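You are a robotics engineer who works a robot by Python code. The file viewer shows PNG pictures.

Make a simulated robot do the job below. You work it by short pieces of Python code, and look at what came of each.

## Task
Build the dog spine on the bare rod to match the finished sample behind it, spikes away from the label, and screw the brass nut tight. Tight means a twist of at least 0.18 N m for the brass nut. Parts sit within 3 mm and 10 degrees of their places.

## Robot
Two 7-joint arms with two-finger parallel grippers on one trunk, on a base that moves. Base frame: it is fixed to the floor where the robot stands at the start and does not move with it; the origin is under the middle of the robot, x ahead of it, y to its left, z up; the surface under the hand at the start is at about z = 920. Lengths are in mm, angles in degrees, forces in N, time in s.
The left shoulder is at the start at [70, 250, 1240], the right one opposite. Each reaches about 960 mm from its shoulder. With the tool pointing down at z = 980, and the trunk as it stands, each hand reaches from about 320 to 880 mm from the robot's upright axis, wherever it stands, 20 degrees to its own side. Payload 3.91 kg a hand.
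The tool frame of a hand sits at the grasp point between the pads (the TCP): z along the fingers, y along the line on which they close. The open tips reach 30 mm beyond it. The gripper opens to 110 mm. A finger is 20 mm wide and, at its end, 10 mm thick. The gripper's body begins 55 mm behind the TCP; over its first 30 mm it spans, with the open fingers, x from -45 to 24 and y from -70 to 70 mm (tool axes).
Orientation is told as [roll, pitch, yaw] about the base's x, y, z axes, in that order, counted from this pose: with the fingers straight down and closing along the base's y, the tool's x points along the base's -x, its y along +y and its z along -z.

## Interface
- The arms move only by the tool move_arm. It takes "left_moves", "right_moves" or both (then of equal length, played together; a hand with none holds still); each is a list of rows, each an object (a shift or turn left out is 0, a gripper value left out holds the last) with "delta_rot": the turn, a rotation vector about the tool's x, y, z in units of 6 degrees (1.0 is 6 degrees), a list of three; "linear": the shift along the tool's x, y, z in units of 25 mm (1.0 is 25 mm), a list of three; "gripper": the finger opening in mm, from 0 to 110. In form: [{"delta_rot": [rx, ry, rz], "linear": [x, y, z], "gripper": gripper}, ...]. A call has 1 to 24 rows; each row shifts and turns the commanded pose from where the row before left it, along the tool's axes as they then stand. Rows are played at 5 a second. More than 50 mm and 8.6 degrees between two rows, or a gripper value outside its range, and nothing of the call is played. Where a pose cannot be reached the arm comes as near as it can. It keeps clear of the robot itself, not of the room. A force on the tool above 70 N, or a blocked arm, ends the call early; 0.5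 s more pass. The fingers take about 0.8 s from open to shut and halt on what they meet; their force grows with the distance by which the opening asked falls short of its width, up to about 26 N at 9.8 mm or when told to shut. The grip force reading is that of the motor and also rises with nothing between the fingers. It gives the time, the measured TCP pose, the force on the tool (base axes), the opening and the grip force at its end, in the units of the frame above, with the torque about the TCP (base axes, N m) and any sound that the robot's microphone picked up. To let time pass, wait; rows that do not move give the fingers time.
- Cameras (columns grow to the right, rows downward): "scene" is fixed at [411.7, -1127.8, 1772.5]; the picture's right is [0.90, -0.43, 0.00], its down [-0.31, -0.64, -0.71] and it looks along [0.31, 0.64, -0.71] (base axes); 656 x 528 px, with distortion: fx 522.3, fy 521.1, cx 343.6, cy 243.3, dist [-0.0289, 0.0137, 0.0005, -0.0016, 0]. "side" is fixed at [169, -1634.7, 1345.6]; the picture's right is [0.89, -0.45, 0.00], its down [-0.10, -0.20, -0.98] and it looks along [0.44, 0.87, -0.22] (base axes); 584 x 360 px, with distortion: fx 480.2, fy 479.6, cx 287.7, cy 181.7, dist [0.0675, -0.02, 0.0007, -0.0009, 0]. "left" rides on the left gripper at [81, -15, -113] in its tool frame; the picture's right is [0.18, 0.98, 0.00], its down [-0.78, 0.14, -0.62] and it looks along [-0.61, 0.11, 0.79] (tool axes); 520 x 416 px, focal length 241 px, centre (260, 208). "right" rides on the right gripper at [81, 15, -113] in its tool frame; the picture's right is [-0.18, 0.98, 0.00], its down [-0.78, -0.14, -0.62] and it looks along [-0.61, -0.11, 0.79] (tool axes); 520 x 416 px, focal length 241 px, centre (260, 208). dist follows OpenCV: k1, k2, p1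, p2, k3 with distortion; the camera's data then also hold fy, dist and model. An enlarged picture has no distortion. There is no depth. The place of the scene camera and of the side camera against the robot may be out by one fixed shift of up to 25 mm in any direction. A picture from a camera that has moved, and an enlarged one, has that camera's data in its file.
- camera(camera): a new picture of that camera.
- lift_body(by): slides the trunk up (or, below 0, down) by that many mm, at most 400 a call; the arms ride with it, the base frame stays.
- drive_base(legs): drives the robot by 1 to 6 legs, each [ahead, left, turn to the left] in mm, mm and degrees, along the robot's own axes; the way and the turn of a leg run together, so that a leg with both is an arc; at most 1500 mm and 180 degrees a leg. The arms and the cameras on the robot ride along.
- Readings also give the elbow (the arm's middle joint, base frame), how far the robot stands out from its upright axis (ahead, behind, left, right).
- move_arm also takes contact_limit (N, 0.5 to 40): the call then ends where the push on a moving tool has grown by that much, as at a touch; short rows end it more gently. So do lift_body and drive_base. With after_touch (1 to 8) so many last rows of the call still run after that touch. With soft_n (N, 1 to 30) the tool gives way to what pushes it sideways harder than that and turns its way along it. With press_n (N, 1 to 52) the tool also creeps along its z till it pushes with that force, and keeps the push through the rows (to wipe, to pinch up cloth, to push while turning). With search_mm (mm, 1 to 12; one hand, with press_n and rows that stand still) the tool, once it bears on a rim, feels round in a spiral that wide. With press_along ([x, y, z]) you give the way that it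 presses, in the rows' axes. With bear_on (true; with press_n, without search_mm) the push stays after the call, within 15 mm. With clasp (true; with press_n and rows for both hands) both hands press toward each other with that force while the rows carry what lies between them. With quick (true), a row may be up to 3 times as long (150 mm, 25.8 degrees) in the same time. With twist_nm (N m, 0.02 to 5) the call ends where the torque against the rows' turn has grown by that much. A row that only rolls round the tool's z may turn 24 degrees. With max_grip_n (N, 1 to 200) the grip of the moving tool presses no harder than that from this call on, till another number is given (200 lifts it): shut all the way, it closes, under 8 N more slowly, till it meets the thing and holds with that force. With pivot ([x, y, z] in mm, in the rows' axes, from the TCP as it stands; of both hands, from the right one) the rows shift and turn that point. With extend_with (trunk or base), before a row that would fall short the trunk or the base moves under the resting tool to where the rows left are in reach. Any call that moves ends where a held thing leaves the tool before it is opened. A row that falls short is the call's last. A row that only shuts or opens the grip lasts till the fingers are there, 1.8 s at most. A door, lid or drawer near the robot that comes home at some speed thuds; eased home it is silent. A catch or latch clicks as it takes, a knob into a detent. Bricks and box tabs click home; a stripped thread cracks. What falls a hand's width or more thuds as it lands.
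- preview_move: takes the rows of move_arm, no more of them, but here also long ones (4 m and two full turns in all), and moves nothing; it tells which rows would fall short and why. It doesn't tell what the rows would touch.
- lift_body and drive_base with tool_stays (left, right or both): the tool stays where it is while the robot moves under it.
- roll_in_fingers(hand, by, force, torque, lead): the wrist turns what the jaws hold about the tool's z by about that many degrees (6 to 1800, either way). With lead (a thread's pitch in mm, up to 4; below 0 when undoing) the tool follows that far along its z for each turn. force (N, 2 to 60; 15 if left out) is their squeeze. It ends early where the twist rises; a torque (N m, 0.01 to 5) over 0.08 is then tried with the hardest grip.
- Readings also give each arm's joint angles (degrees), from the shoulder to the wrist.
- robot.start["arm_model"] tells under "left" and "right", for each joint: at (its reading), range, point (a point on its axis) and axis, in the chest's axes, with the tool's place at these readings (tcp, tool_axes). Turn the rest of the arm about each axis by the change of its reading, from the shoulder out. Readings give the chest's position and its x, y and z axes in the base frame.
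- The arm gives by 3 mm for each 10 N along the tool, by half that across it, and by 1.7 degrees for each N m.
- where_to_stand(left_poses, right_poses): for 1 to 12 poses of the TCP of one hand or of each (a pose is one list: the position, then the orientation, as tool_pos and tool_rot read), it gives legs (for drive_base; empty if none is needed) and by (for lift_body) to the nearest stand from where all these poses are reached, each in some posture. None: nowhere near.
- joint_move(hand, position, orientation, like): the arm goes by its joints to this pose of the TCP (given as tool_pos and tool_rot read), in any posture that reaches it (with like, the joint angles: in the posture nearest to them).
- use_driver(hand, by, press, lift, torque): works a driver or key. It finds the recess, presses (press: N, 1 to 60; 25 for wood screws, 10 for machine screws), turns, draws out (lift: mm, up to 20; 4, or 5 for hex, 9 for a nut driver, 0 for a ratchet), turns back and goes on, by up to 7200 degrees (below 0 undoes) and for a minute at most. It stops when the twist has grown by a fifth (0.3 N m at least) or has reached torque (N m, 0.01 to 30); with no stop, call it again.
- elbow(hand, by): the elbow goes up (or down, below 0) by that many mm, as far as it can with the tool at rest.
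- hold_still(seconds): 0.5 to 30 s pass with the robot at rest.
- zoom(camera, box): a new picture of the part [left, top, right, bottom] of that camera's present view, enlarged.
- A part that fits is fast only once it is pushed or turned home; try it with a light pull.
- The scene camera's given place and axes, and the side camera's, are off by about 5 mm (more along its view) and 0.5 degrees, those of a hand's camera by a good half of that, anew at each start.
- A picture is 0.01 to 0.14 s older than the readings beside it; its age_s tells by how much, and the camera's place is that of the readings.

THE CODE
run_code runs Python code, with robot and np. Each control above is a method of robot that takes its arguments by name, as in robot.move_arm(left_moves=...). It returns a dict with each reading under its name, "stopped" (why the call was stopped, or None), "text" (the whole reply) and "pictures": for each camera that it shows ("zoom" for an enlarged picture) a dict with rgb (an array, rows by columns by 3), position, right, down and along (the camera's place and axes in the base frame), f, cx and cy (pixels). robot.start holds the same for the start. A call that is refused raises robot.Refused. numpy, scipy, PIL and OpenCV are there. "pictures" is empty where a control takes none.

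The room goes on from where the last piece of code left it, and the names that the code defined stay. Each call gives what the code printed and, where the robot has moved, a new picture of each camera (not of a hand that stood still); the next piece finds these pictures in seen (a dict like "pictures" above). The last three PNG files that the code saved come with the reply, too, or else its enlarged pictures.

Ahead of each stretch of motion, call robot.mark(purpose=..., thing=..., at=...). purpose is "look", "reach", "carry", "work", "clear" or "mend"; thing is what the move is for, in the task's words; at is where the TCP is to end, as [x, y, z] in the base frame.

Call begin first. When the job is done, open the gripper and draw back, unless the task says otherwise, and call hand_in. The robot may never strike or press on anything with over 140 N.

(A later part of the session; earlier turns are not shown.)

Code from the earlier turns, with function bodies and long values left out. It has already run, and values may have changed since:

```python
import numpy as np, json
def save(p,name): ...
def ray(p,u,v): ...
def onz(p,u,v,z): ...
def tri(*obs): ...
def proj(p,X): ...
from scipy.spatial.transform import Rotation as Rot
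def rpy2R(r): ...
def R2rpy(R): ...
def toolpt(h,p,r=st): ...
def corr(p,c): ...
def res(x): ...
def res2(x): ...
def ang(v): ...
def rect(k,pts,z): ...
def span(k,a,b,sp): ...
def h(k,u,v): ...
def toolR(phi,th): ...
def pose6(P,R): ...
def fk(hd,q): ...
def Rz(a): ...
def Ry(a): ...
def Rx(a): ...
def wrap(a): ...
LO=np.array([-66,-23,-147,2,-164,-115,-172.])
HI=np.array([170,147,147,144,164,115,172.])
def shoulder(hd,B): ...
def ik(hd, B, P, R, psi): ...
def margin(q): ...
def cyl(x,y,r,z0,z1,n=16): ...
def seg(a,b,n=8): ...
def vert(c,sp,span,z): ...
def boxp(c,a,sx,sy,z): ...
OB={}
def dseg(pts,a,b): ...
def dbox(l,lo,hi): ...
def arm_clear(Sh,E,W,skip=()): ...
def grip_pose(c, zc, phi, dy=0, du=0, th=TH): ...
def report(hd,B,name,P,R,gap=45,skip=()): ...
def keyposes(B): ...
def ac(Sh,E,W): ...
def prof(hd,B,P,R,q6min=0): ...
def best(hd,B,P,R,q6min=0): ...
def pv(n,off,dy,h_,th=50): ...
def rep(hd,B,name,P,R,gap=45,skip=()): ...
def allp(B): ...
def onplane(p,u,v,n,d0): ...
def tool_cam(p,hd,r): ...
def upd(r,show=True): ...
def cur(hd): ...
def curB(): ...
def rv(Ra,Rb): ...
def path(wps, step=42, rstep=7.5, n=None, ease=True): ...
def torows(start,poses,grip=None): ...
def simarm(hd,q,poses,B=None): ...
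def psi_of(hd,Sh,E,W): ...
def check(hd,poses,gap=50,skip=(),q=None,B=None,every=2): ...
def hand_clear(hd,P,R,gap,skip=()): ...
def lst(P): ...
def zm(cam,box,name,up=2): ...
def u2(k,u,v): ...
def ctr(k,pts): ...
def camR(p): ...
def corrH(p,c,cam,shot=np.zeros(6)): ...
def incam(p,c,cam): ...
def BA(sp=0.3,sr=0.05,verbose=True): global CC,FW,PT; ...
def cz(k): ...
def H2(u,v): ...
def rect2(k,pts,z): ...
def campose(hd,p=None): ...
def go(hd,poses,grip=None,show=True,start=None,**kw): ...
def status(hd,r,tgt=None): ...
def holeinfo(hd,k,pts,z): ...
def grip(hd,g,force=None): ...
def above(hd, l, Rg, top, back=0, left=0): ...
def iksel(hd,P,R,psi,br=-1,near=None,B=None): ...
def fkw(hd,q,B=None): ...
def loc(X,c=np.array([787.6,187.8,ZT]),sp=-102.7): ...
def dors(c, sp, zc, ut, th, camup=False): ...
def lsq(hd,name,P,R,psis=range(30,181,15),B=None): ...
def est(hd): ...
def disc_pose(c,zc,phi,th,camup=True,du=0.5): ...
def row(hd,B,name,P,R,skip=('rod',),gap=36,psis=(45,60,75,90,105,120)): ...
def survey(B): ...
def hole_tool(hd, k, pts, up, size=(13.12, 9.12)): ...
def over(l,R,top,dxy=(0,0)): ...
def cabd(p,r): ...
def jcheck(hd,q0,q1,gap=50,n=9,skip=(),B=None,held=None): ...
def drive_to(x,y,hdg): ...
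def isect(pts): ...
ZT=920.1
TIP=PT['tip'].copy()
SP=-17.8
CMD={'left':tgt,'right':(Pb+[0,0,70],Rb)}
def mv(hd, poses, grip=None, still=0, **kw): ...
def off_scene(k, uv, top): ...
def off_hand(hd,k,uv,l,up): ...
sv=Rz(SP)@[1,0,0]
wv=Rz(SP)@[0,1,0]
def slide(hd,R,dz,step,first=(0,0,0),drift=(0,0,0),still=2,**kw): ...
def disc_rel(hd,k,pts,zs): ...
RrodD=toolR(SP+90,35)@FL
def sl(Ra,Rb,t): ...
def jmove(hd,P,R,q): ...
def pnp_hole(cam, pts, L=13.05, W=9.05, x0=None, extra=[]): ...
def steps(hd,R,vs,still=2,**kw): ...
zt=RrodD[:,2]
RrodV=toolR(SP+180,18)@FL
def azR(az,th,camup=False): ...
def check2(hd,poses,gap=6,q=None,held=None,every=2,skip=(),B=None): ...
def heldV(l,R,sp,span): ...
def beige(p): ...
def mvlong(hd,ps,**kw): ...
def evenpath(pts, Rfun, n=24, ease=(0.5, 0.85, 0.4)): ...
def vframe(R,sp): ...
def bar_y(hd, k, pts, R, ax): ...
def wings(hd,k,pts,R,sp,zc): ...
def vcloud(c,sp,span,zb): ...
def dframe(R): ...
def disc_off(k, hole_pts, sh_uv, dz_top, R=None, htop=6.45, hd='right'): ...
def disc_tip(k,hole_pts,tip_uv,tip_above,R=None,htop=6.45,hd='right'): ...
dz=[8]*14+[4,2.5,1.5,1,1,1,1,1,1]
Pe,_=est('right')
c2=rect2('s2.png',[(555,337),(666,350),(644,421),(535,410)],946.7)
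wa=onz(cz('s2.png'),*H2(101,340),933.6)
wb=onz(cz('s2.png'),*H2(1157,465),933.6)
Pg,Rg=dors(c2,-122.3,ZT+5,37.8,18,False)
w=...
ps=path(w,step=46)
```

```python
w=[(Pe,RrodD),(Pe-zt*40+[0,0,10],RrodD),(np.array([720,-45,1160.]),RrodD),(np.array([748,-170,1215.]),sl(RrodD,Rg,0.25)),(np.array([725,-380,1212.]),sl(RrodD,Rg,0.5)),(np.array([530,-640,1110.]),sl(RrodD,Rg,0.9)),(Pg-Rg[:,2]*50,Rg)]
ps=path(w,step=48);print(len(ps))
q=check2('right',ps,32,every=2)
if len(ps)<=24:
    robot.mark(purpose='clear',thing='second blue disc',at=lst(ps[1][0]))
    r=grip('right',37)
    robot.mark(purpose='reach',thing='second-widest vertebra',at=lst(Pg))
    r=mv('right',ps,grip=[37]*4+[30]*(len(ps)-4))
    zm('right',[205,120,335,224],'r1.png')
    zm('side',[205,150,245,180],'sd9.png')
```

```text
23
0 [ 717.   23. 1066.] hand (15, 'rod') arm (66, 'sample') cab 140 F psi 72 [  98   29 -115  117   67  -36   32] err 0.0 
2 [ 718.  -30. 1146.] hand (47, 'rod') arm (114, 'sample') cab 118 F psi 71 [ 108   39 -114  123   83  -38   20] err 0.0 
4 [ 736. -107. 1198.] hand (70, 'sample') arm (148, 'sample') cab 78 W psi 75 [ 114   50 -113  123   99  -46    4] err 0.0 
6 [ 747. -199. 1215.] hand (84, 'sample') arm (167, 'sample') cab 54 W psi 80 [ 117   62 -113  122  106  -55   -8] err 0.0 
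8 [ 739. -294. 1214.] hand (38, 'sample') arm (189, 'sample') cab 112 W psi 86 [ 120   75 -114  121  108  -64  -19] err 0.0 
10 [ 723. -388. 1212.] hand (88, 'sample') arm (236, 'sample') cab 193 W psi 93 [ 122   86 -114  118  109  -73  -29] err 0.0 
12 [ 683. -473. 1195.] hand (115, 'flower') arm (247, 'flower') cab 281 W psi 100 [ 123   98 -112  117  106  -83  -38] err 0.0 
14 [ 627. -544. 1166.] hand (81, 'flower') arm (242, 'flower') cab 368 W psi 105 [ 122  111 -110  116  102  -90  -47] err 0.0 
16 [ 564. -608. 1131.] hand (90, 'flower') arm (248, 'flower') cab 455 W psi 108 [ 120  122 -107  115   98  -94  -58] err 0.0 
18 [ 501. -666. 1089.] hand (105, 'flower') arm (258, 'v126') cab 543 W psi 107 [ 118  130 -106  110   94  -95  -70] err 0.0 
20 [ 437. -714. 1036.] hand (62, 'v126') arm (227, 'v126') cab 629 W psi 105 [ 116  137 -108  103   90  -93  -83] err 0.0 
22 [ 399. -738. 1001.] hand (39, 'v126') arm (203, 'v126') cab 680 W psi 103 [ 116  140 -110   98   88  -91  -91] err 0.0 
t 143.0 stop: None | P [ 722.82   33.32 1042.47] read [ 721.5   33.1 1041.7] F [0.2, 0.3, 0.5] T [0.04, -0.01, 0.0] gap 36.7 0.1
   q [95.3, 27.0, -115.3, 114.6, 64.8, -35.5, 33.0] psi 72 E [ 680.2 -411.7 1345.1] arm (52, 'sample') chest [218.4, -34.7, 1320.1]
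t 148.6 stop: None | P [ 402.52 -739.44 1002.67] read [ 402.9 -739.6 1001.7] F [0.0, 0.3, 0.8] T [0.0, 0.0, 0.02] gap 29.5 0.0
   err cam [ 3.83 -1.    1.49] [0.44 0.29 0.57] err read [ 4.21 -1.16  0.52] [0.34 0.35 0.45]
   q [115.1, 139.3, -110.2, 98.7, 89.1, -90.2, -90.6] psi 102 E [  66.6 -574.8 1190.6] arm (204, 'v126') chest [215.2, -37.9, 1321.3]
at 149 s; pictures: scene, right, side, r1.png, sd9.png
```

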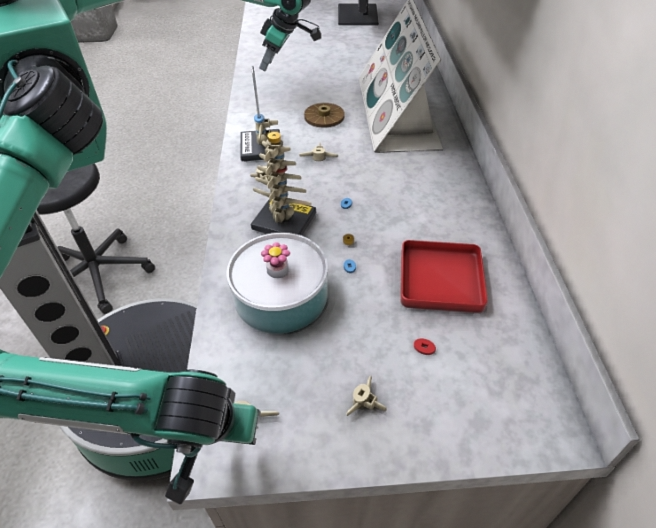

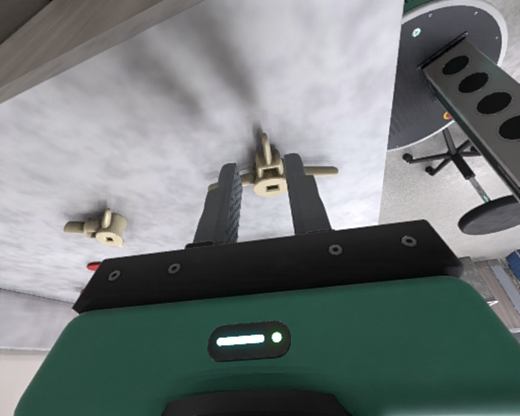

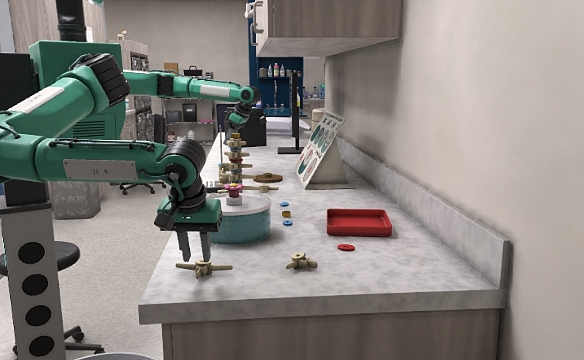

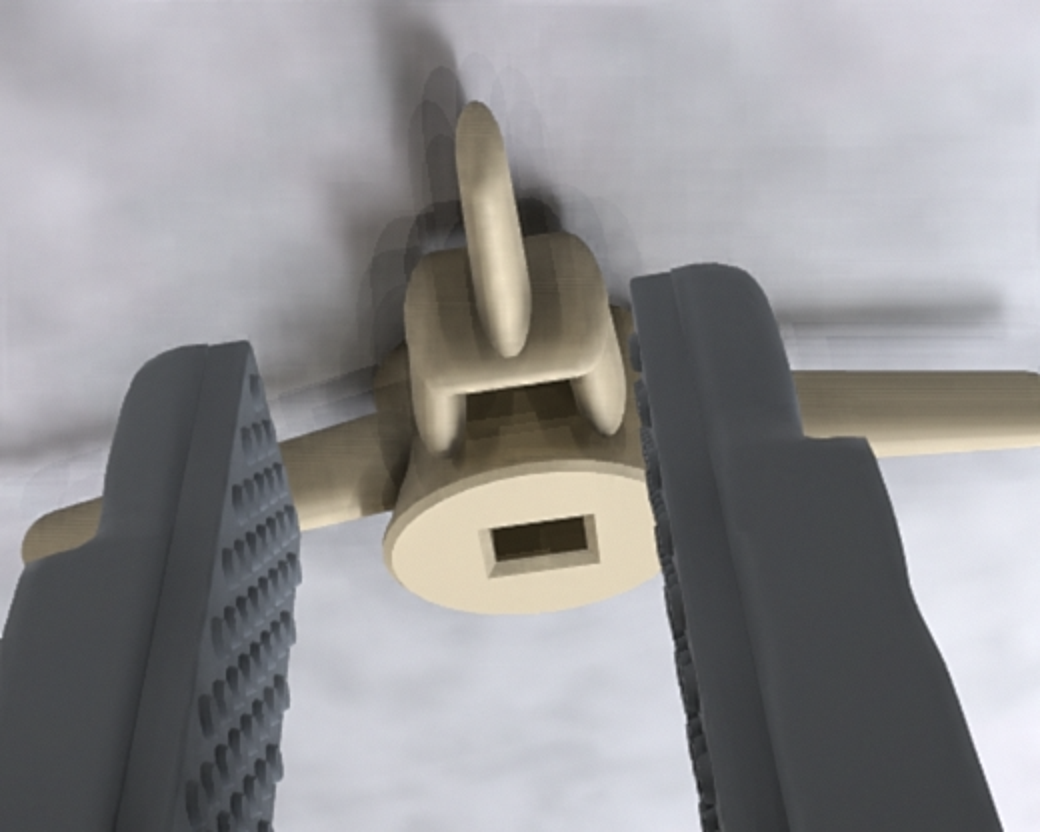

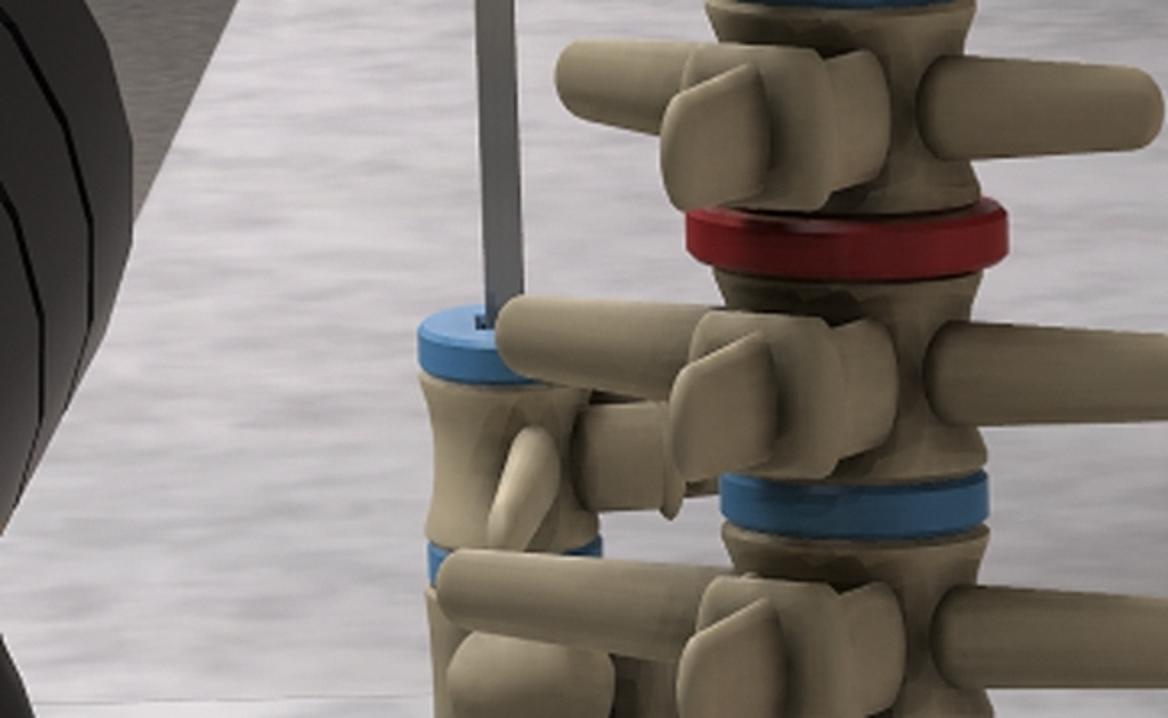

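```python
def part_from_hand(hd,k,pts,z):
    Pe,Re=est(hd);f=hole_tool(hd,k,pts,Re.T@[0,0,1]);c,a,b=f(z-Pe[2]);print('hole',Pe+Re@c,'size',np.linalg.norm(a).round(2),np.linalg.norm(b).round(2),'dirs',ang(Re@a).round(1),ang(Re@b).round(1));return Pe+Re@c,Pe,Re
hole,Pe,Re=part_from_hand('right','r1.png',[(478,528),(594,512),(599,562),(487,578)],946.7)
for uv,z in [((475,100),928),((511,356),941.5)]:
    X=onz(cz('r1.png'),*H2(*uv),z);print(Rz(122.6)@(X-rect2('r1.png',[(478,528),(594,512),(599,562),(487,578)],946.7)))
```

```text
hole [ 433.12 -684.56  946.7 ] size 13.17 9.31 dirs 147.0 56.1
r1.png c [ 433.34 -683.7   946.7 ] a 13.23 147.1 b 9.37 56.2
[ 48.59  -0.51 -18.7 ]
r1.png c [ 433.34 -683.7   946.7 ] a 13.23 147.1 b 9.37 56.2
[25.98 -0.27 -5.2 ]
at 149 s; pictures: none, as the robot has not moved
```

```python
CMD['right']=(Pe,Re)
Pg,Rg=dors(np.array([432.5,-685.2]),-122.8,ZT+5,37.6,18,False);Pg=Pg+[0,0,1.0]
ps=[(Pe+(Pg-Pe)*np.array([a_,a_,b_]),sl(Re,Rg,a_)) for a_,b_ in ((0.35,0.3),(0.7,0.6),(0.92,0.85),(1,1))]
r=mv('right',ps,grip=[26,22,20,20],contact_limit=5)
zm('right',[210,150,330,246],'r4.png')
```

```text
t 151.0 stop: None | P [ 408.35 -726.07  951.67] read [ 407.  -725.   952.9] F [-0.1, 0.4, 1.1] T [-0.02, 0.04, -0.03] gap 19.8 0.0
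   err cam [ 1.24 -1.47 -2.96] [-0.07 -0.17 -0.5 ] err read [-0.11 -0.4  -1.73] [-0.07 -0.29 -0.49]
   q [111.2, 138.3, -117.9, 98.7, 90.6, -78.4, -89.6] psi 93 E [  62.5 -580.3 1207.1] arm (151, 'v126') chest [215.1, -38.9, 1320.2]
at 151 s; pictures: scene, right, side, r4.png
```

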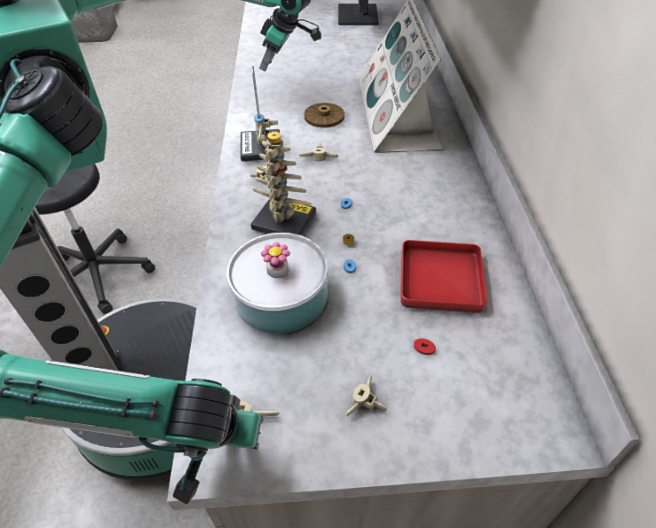

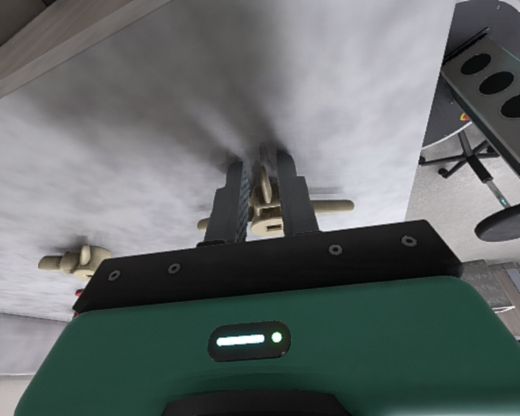

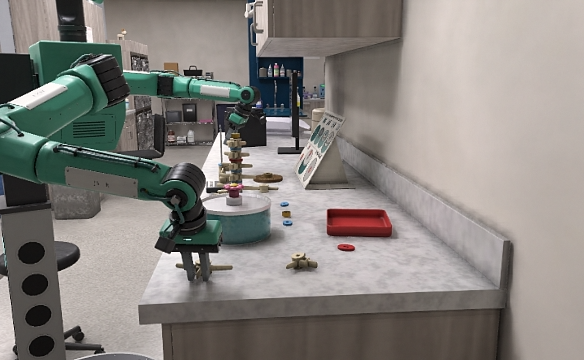

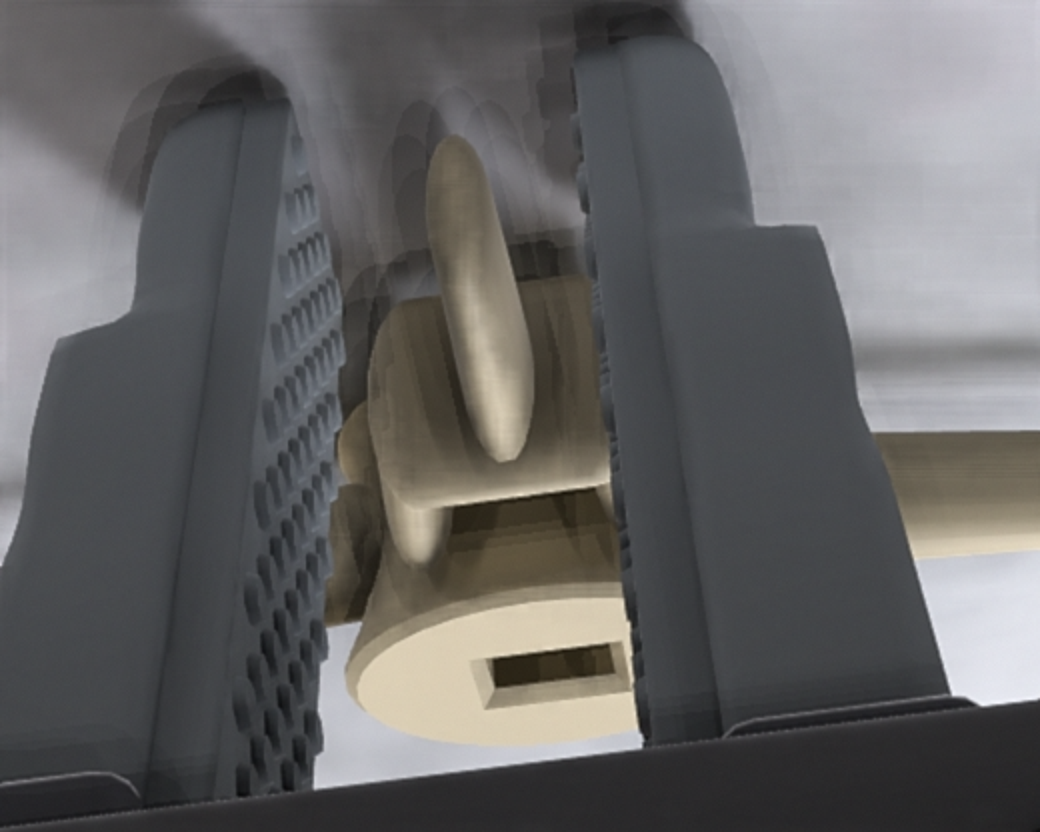

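```python
up=Rg.T@[0,0,1];M=vframe(Rg,-122.8)
f=hole_tool('right','r4.png',[(471,662),(621,641),(633,690),(485,710)],up)
for d in (-5.5,-6,-6.5,-7):
    c,a,b=f(d);print(d,M@c,np.linalg.norm(a).round(2),np.linalg.norm(b).round(2))
r=grip('right',0,25)
zm('right',[175,150,385,250],'r5.png');zm('side',[160,235,257,295],'sd4.png')
Pe,Re=est('right');print(Rz(122.8)@(np.array([432.1,-685.6,946.7])-Pe))
```

```text
-5.5 [-47.03  -1.4   -5.5 ] 13.01 8.81
-6 [-47.93  -1.34  -6.  ] 13.09 8.86
-6.5 [-48.83  -1.28  -6.5 ] 13.16 8.91
-7 [-49.73  -1.21  -7.  ] 13.23 8.96
t 151.6 stop: None | P [ 406.46 -727.28  952.59] read [ 406.8 -726.2  953. ] F [-0.8, 0.5, -1.0] T [-0.02, 0.0, -0.03] gap 4.1 25.7
   q [111.1, 138.2, -117.8, 98.7, 90.7, -78.6, -89.6] psi 93 E [  62.5 -580.3 1207.1] arm (153, 'v126') chest [215.1, -39.0, 1320.2]
[-48.27  -0.85  -6.14]
at 152 s; pictures: scene, right, side, r5.png, sd4.png
```

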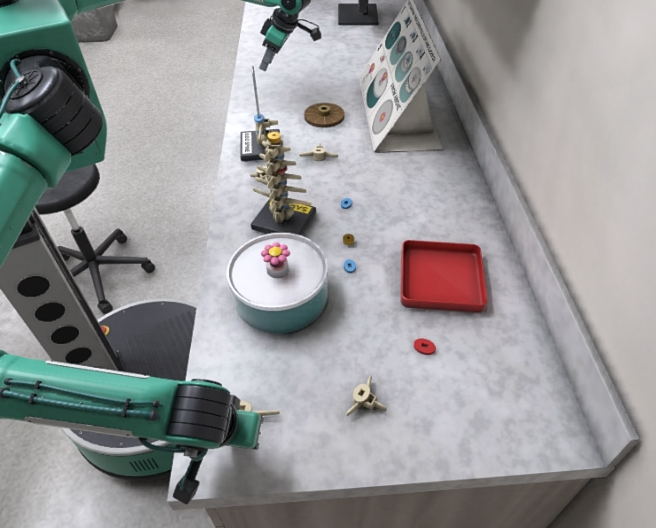

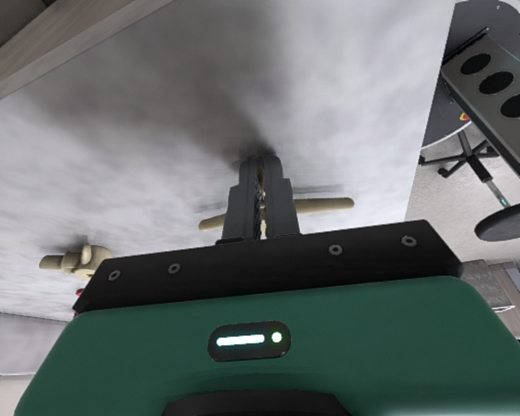

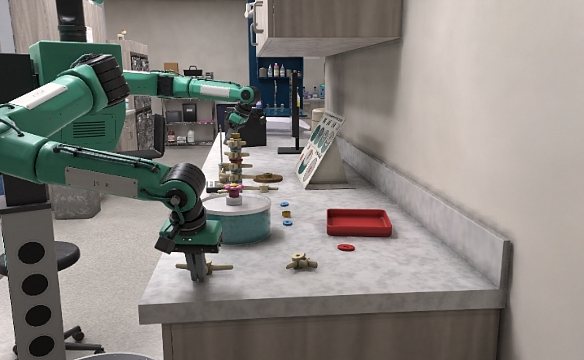

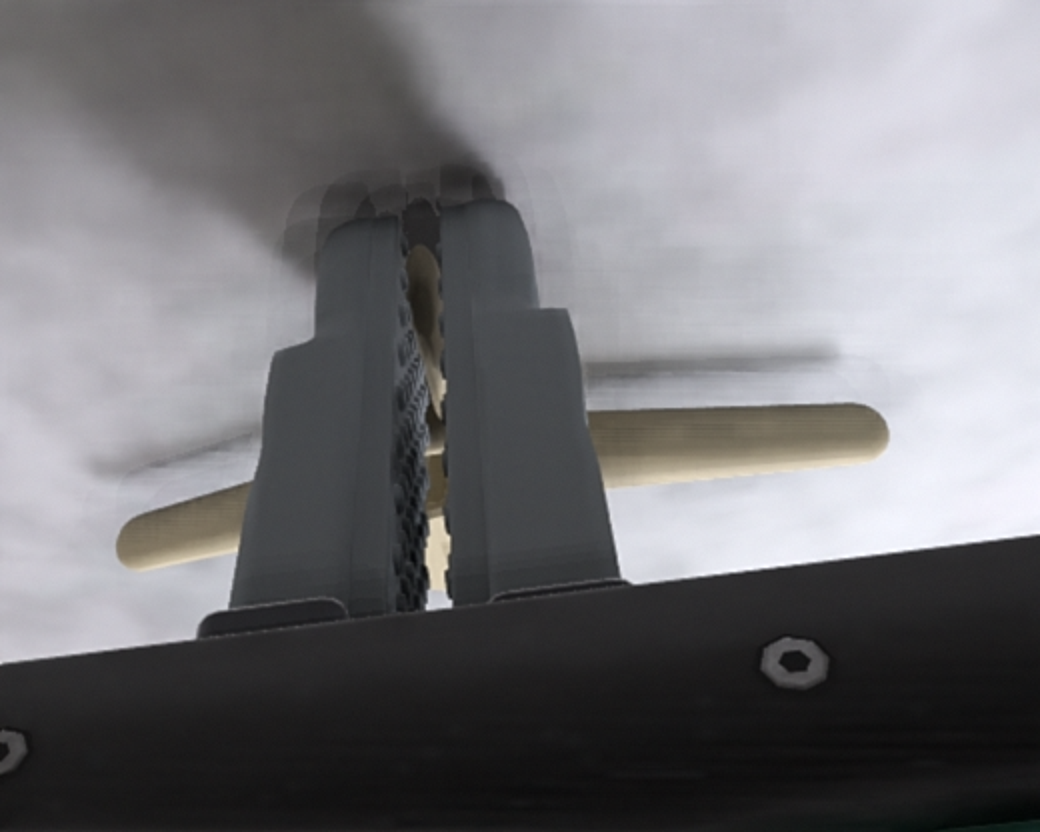

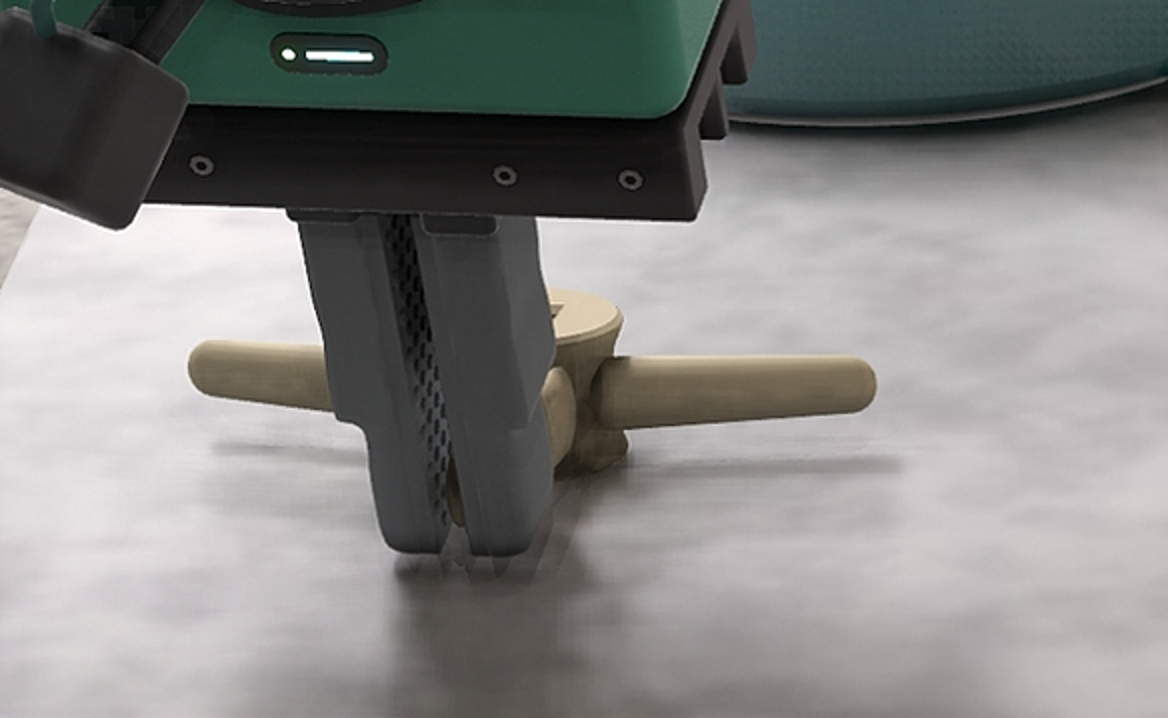

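```python
print(wings('right','r5.png',[(116,546),(889,434)],RrodV,SP,-6.15-13.2))
OB.pop('v126',None)
lv=RrodV.T@Rz(SP)@np.array([-48.2,-1.0,-6.15]);HV=heldV(lv,RrodV,SP,126)
CMD['right']=(Pe,Re);az0=np.degrees(np.arctan2(Re[1,2],Re[0,2]));print(az0,Rot.from_matrix(Re@azR(57.0,18).T).as_rotvec(degrees=True))
Pa,_=over(lv,RrodV,TIP[2]+26.6+5,-1.0*sv[:2]-0.3*wv[:2]);Pb=Pa-34*wv-3*sv+[0,0,5]
Pl,_=over(lv,RrodV,1018.4+26.6)
ps=evenpath([Pe,Pe+[3,-3,45],[500,-700,1085],[720,-540,1135],[815,-290,1150],[772,-125,1182],Pb],lambda t:azR(57+105.2*np.clip((t-0.03)/0.97,0,1),18),23,ease=(0.4,1,0.75))
ps+=[(Pb*0.28+Pa*0.72+[0,0,1],RrodV),(Pa,RrodV)]
q=check2('right',ps,held=HV,every=2)
q=check2('right',path([(Pa,RrodV),(Pl,RrodV)],step=20),q=q,every=4,skip=('rod',))
```

```text
(array([-51.37,  -1.74, -19.35]), np.float64(1.0881104738087712), np.float64(125.36924928240322))
56.24912594139477 [-0.05 -0.16 -0.24]
rows 23 largest step [46.56  4.9 ]
0 [ 407. -729.  971.] hand (162, 'v86') arm (251, 'v86') cab 679 W psi 93 [ 110  138 -116   99   92  -80  -89] err 0.0 part 111 v86
2 [ 446. -719. 1051.] hand (156, 'v86') arm (277, 'flower') cab 621 W psi 96 [ 107  132 -106  102   96  -89  -89] err 0.0 part 114 flower
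4 [ 522. -690. 1093.] hand (123, 'flower') arm (272, 'flower') cab 543 W psi 98 [ 108  122 -105  103   99  -92  -87] err 0.0 part 81 flower
6 [ 601. -645. 1114.] hand (98, 'flower') arm (254, 'flower') cab 463 W psi 96 [ 109  110 -107  102  102  -92  -86] err 0.0 part 70 flower
8 [ 675. -590. 1128.] hand (98, 'flower') arm (239, 'flower') cab 380 W psi 92 [ 110   97 -110  100  106  -90  -87] err 0.0 part 62 flower
10 [ 734. -519. 1137.] hand (109, 'flower') arm (234, 'flower') cab 290 W psi 87 [ 109   85 -111   98  109  -87  -88] err 0.0 part 73 flower
12 [ 778. -437. 1142.] hand (133, 'flower') arm (237, 'flower') cab 198 W psi 83 [ 107   73 -111   97  113  -84  -89] err 0.0 part 96 sample
14 [ 808. -349. 1146.] hand (97, 'sample') arm (205, 'sample') cab 115 W psi 80 [ 105   61 -110   95  115  -82  -90] err 0.0 part 57 sample
16 [ 811. -257. 1154.] hand (92, 'sample') arm (179, 'sample') cab 59 W psi 78 [ 104   51 -109   95  117  -82  -90] err 0.0 part 38 sample
18 [ 784. -170. 1172.] hand (108, 'sample') arm (170, 'sample') cab 39 W psi 78 [ 105   42 -106   98  119  -81  -88] err 0.0 part 63 sample
20 [ 765.  -81. 1190.] hand (105, 'rod') arm (182, 'sample') cab 25 W psi 77 [ 105   31 -104   96  121  -82  -88] err 0.0 part 51 rod
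22 [ 757.   -1. 1204.] hand (34, 'rod') arm (187, 'sample') cab 26 F psi 76 [ 105   20 -101   89  122  -85  -92] err 0.0 part 17 rod
24 [ 770.   30. 1199.] hand (31, 'rod') arm (176, 'sample') cab 31 F psi 76 [ 104   15 -101   83  122  -85  -93] err 0.0 part -4 rod
0 [ 770.   30. 1189.] hand (151, 'stack') arm (172, 'sample') cab 35 F psi 76 [ 103   15 -102   83  122  -84  -93] err 0.0 
4 [ 771.   30. 1112.] hand (75, 'stack') arm (117, 'rod') cab 79 E psi 75 [  97   14 -105   84  117  -78  -94] err 0.0 
8 [ 771.   30. 1051.] hand (14, 'stack') arm (76, 'rod') cab 95 E psi 75 [  93   14 -108   82  114  -74  -95] err 0.0
at 152 s; pictures: none, as the robot has not moved
```

```python
Rv=azR(161.3,18)
lv=RrodV.T@Rz(SP)@np.array([-48.0,-1.9,-6.15])
Pa,_=over(lv,Rv,TIP[2]+26.6+5,-1.0*sv[:2]);Pb=Pa-34*wv-3*sv+[0,0,5]
Pl,_=over(lv,Rv,1018.4+26.6)
ps=evenpath([Pe,Pe+[3,-3,45],[500,-700,1085],[720,-540,1135],[815,-290,1150],[772,-125,1182],Pb],lambda t:azR(56.6+104.7*np.clip((t-0.03)/0.97,0,1),18),22,ease=(0.4,1,0.75))
ps+=[(Pb*0.28+Pa*0.72+[0,0,1],Rv),(Pa,Rv)]
robot.mark(purpose='carry',thing='second-widest vertebra',at=lst(Pl))
r=mv('right',ps)
zm('right',[220,95,307,165],'r9.png');zm('right',[175,150,385,250],'r8.png')
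zm('side',[205,105,245,135],'sd9.png')
```

```text
rows 22 largest step [48.78  5.1 ]
t 157.5 stop: None | P [ 767.72   32.19 1196.92] read [ 767.8   33.3 1197.3] F [-0.5, -0.4, 0.4] T [0.01, 0.0, -0.01] gap 4.1 26.0
   err cam [-2.61  1.58 -2.57] [-0.14  0.27 -0.05] err read [-2.52  2.68 -2.2 ] [-0.03  0.22 -0.17]
   q [103.8, 15.5, -100.1, 85.1, 121.9, -84.8, -90.2] psi 76 E [ 690.3 -333.1 1408.9] arm (173, 'sample') chest [217.9, -34.8, 1318.0]
at 158 s; pictures: scene, right, side, r9.png, r8.png, sd9.png
```

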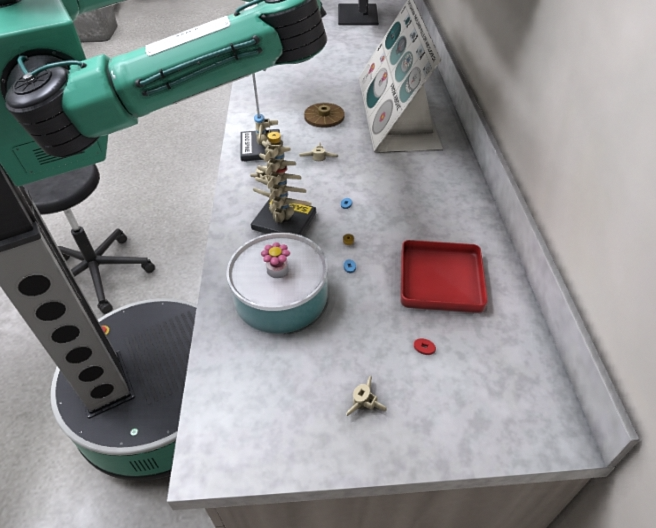

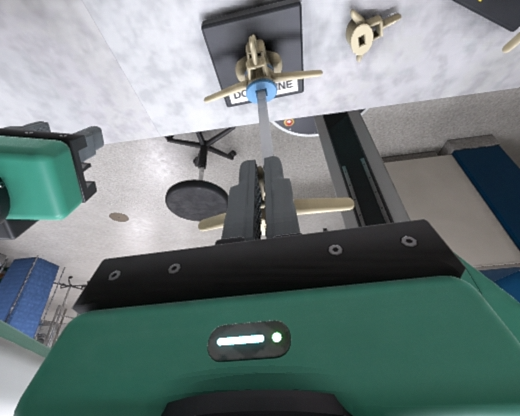

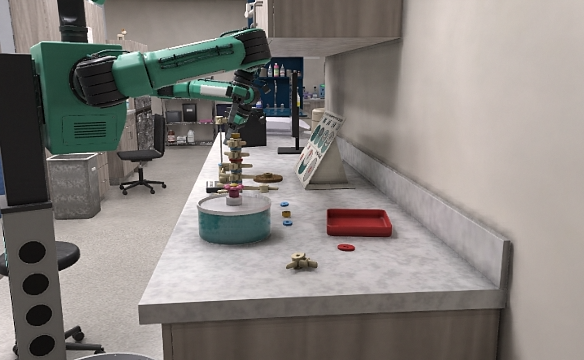

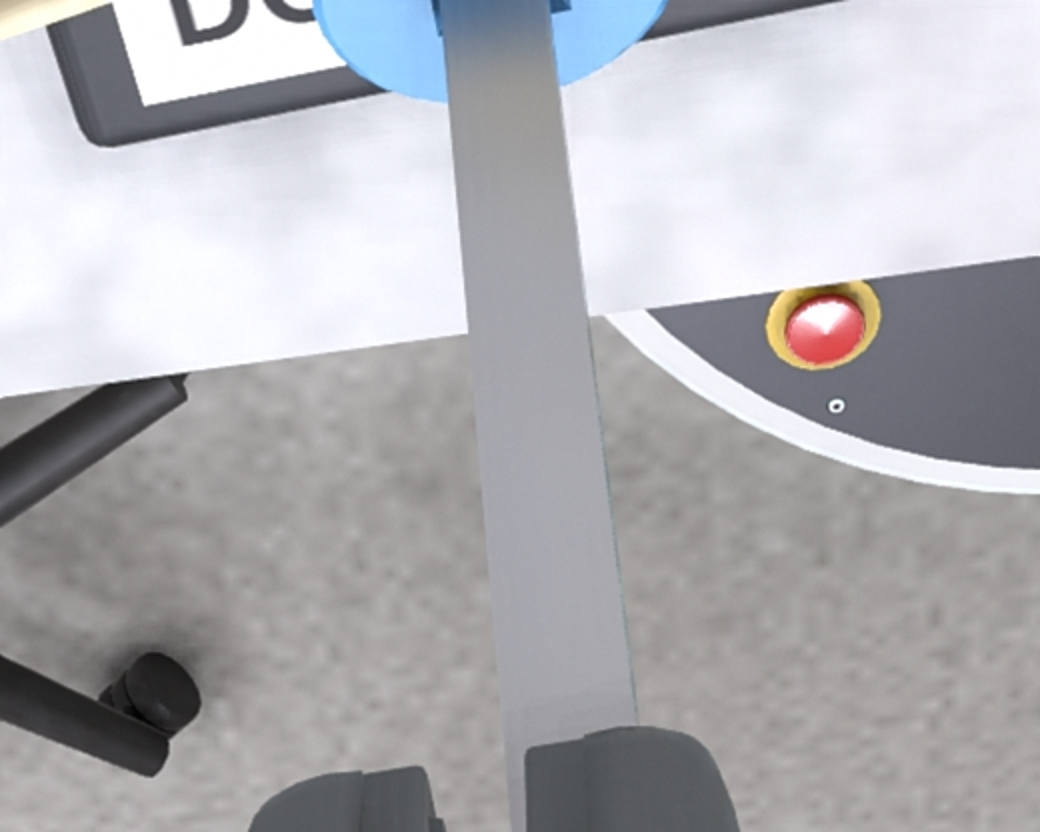

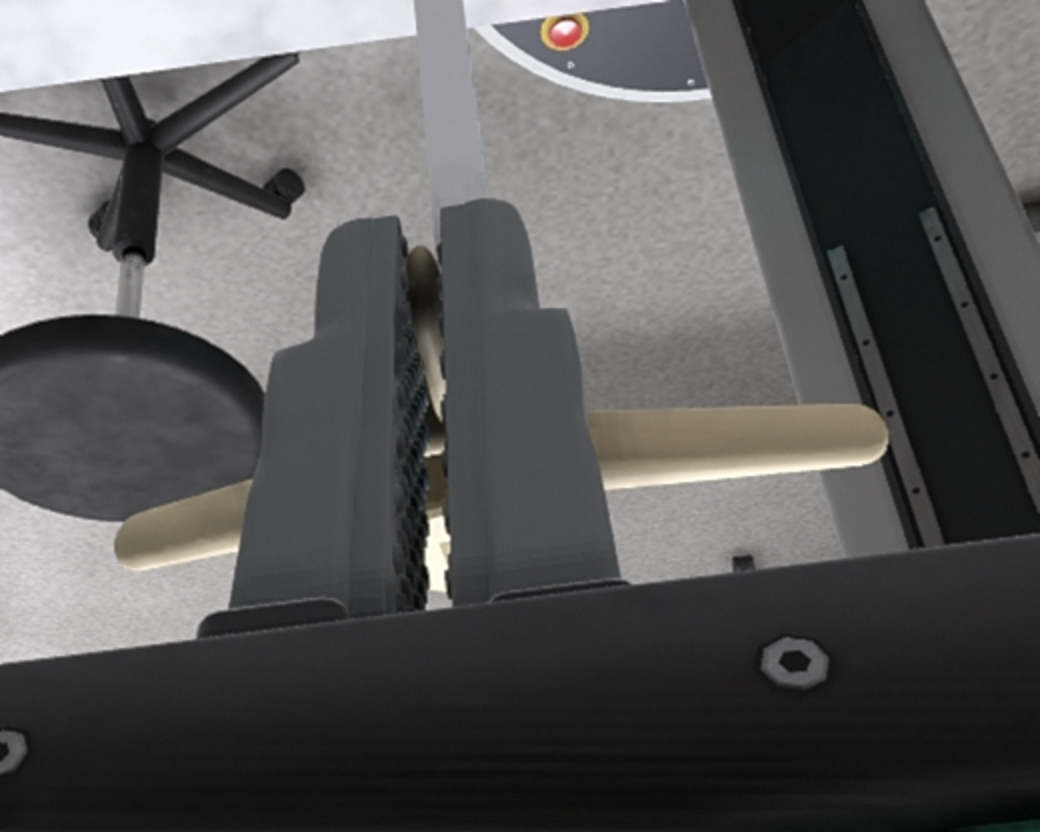

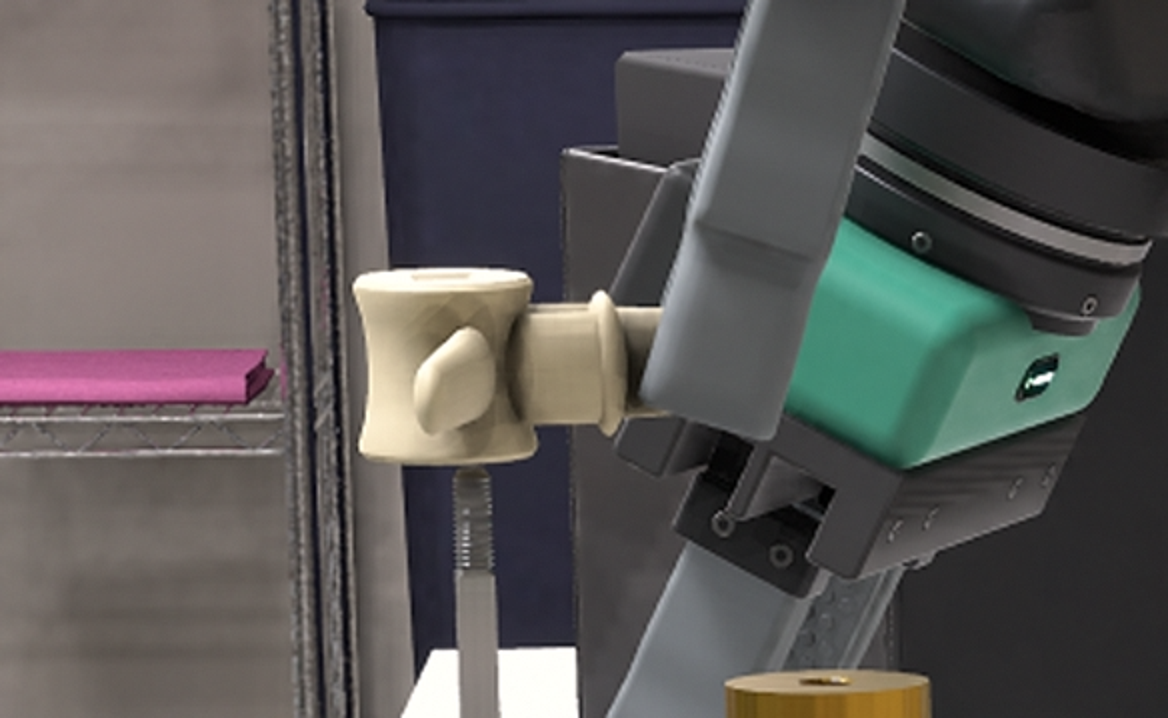

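```python
b=bar_y('right','r9.png',[(447,103),(561,88),(503,738),(637,720)],RrodV,-44.9);print(b,b[:2].mean(0),b[2:].mean(0))
wg=wings('right','r8.png',[(114,546),(888,435)],RrodV,SP,-6.15-13.2);print(wg)
yb=b[2:,1].mean()+(b[2:,1].mean()-b[:2,1].mean())*0.5
dy=yb-(wg[0][1]+0.15);print('rod-hole',dy)
d=3.3*sv+dy*wv
r=steps('right',Rv,[d*0.7,d*0.3],still=1)
zm('right',[220,95,307,165],'r9.png')
zm('side',[205,105,245,135],'sd9.png')
```

```text
[[ -41.9     2.71 -157.63]
 [ -41.9    -7.75 -156.69]
 [ -41.9     2.4   -75.93]
 [ -41.9    -7.75  -75.55]] [ -41.9    -2.52 -157.16] [-41.9   -2.67 -75.74]
(array([-51.45,  -1.52, -19.35]), np.float64(0.9348302705675174), np.float64(125.56669768099664))
rod-hole -1.3786357569513785
t 158.2 stop: None | P [ 771.27   29.4  1197.31] read [ 771.6   29.9 1196.6] F [0.2, -0.2, 0.0] T [-0.01, -0.02, 0.0] gap 4.1 25.8
   q [103.7, 15.7, -100.1, 84.7, 121.8, -85.0, -90.6] psi 76 E [ 692.4 -333.2 1408.3] arm (173, 'sample') chest [218.0, -34.8, 1318.0]
at 158 s; pictures: scene, side, r9.png, sd9.png
```

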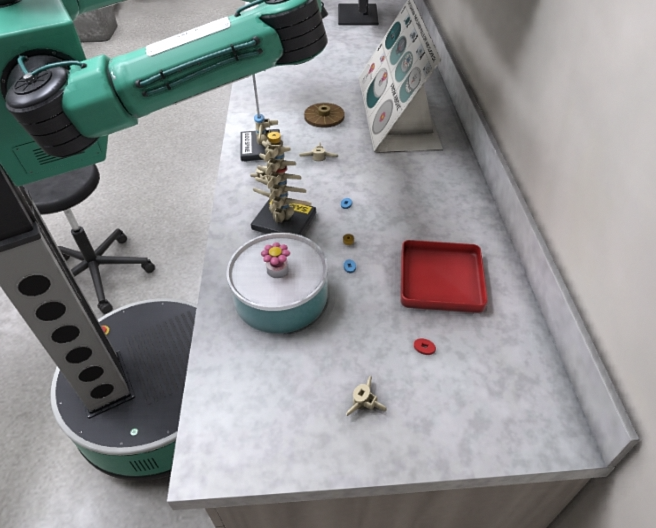

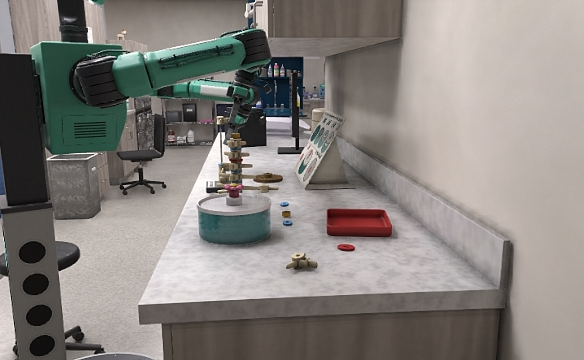

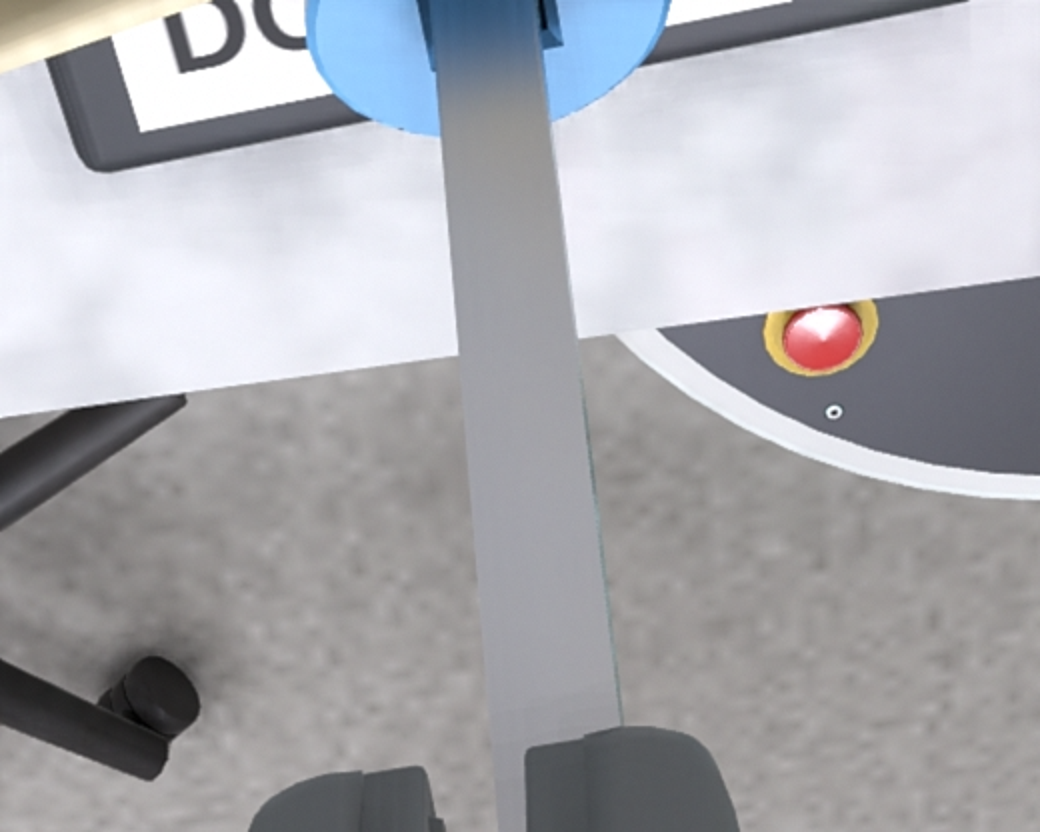

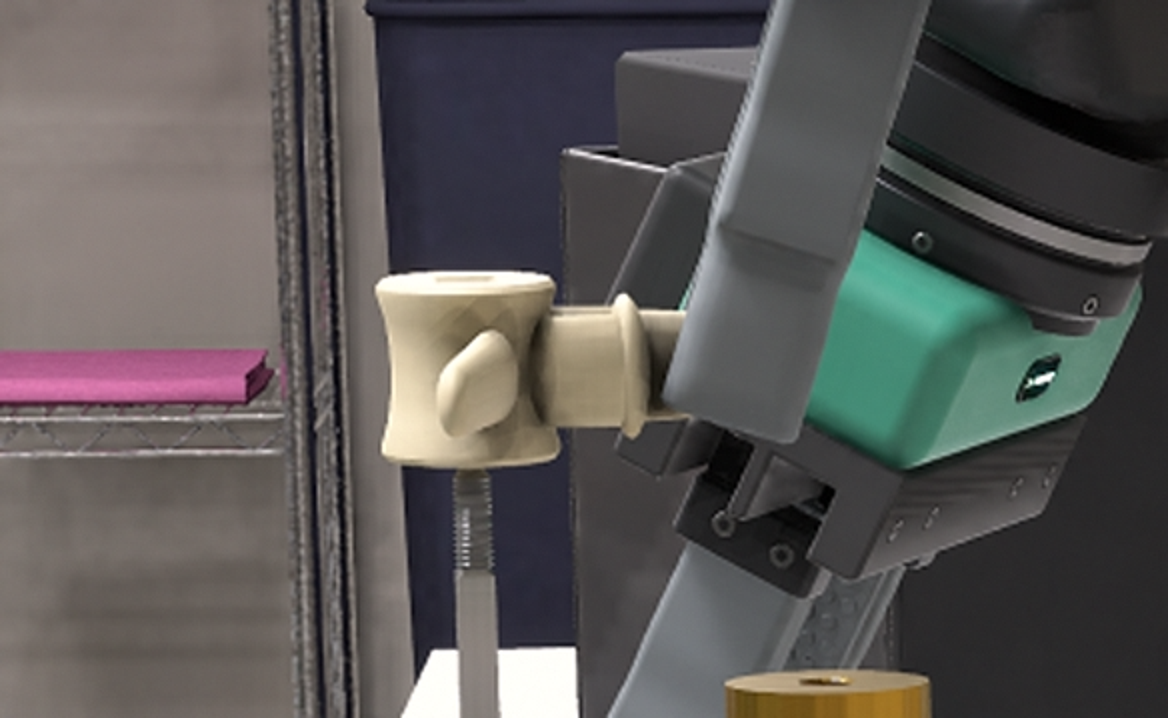

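```python
def thread_down(hd,R,gap0,total,limit=3.5):
    # gap0: part's underside above the tip; total: way to the seat
    dz=[gap0+1.1-1.3 if gap0>0.4 else 0.2,1.3,2,4,4,2.3,1.2,1.1,1.1,1.5,3];tail=[5,3,1.8,1.2,1,1,1,1]
    mid=total+2.2-sum(dz)-sum(tail)
    if mid>0:
        n=max(1,min(5,int(np.ceil(mid/12))));dz+=[mid/n]*n
    else: tail[0]+=mid
    dz+=tail;print(np.round(np.cumsum(dz),1))
    return steps(hd,R,[np.array([0.15,0.3,0])*x/147+[0,0,-x] for x in dz],still=0,soft_n=1,contact_limit=limit)
r=thread_down('right',Rv,1.4,144.8)
zm('right',[175,130,385,270],'r8.png');zm('side',[205,140,245,170],'sd9.png')
```

```text
[  1.2   2.5   4.5   8.5  12.5  14.8  16.   17.1  18.2  19.7  22.7  44.6  66.4  88.3 110.1 132.  137.  140.  141.8 143.  144.  145.  146.  147. ]
t 167.0 stop: stopped in row 24 (right hand): the force on the tool changed by as much as was asked; the commanded pose now lies on the row's line, as far along as the tool got | P [ 770.     29.37 1051.77] read [ 770.8   31.  1051.9] F [-0.4, -0.5, 0.3] T [0.0, 0.02, -0.02] gap 4.1 26.5
   q [90.8, 15.0, -103.5, 84.0, 110.7, -76.7, -91.9] psi 79 E [ 700.2 -330.4 1317.6] arm (76, 'rod') chest [218.0, -34.8, 1318.0]
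    stopped in row 24 (right hand): the force on the tool changed by as much as was asked; the commanded pose now lies on the row's line, as far along as the tool got
at 167 s; pictures: scene, right, side, r8.png, sd9.png
```

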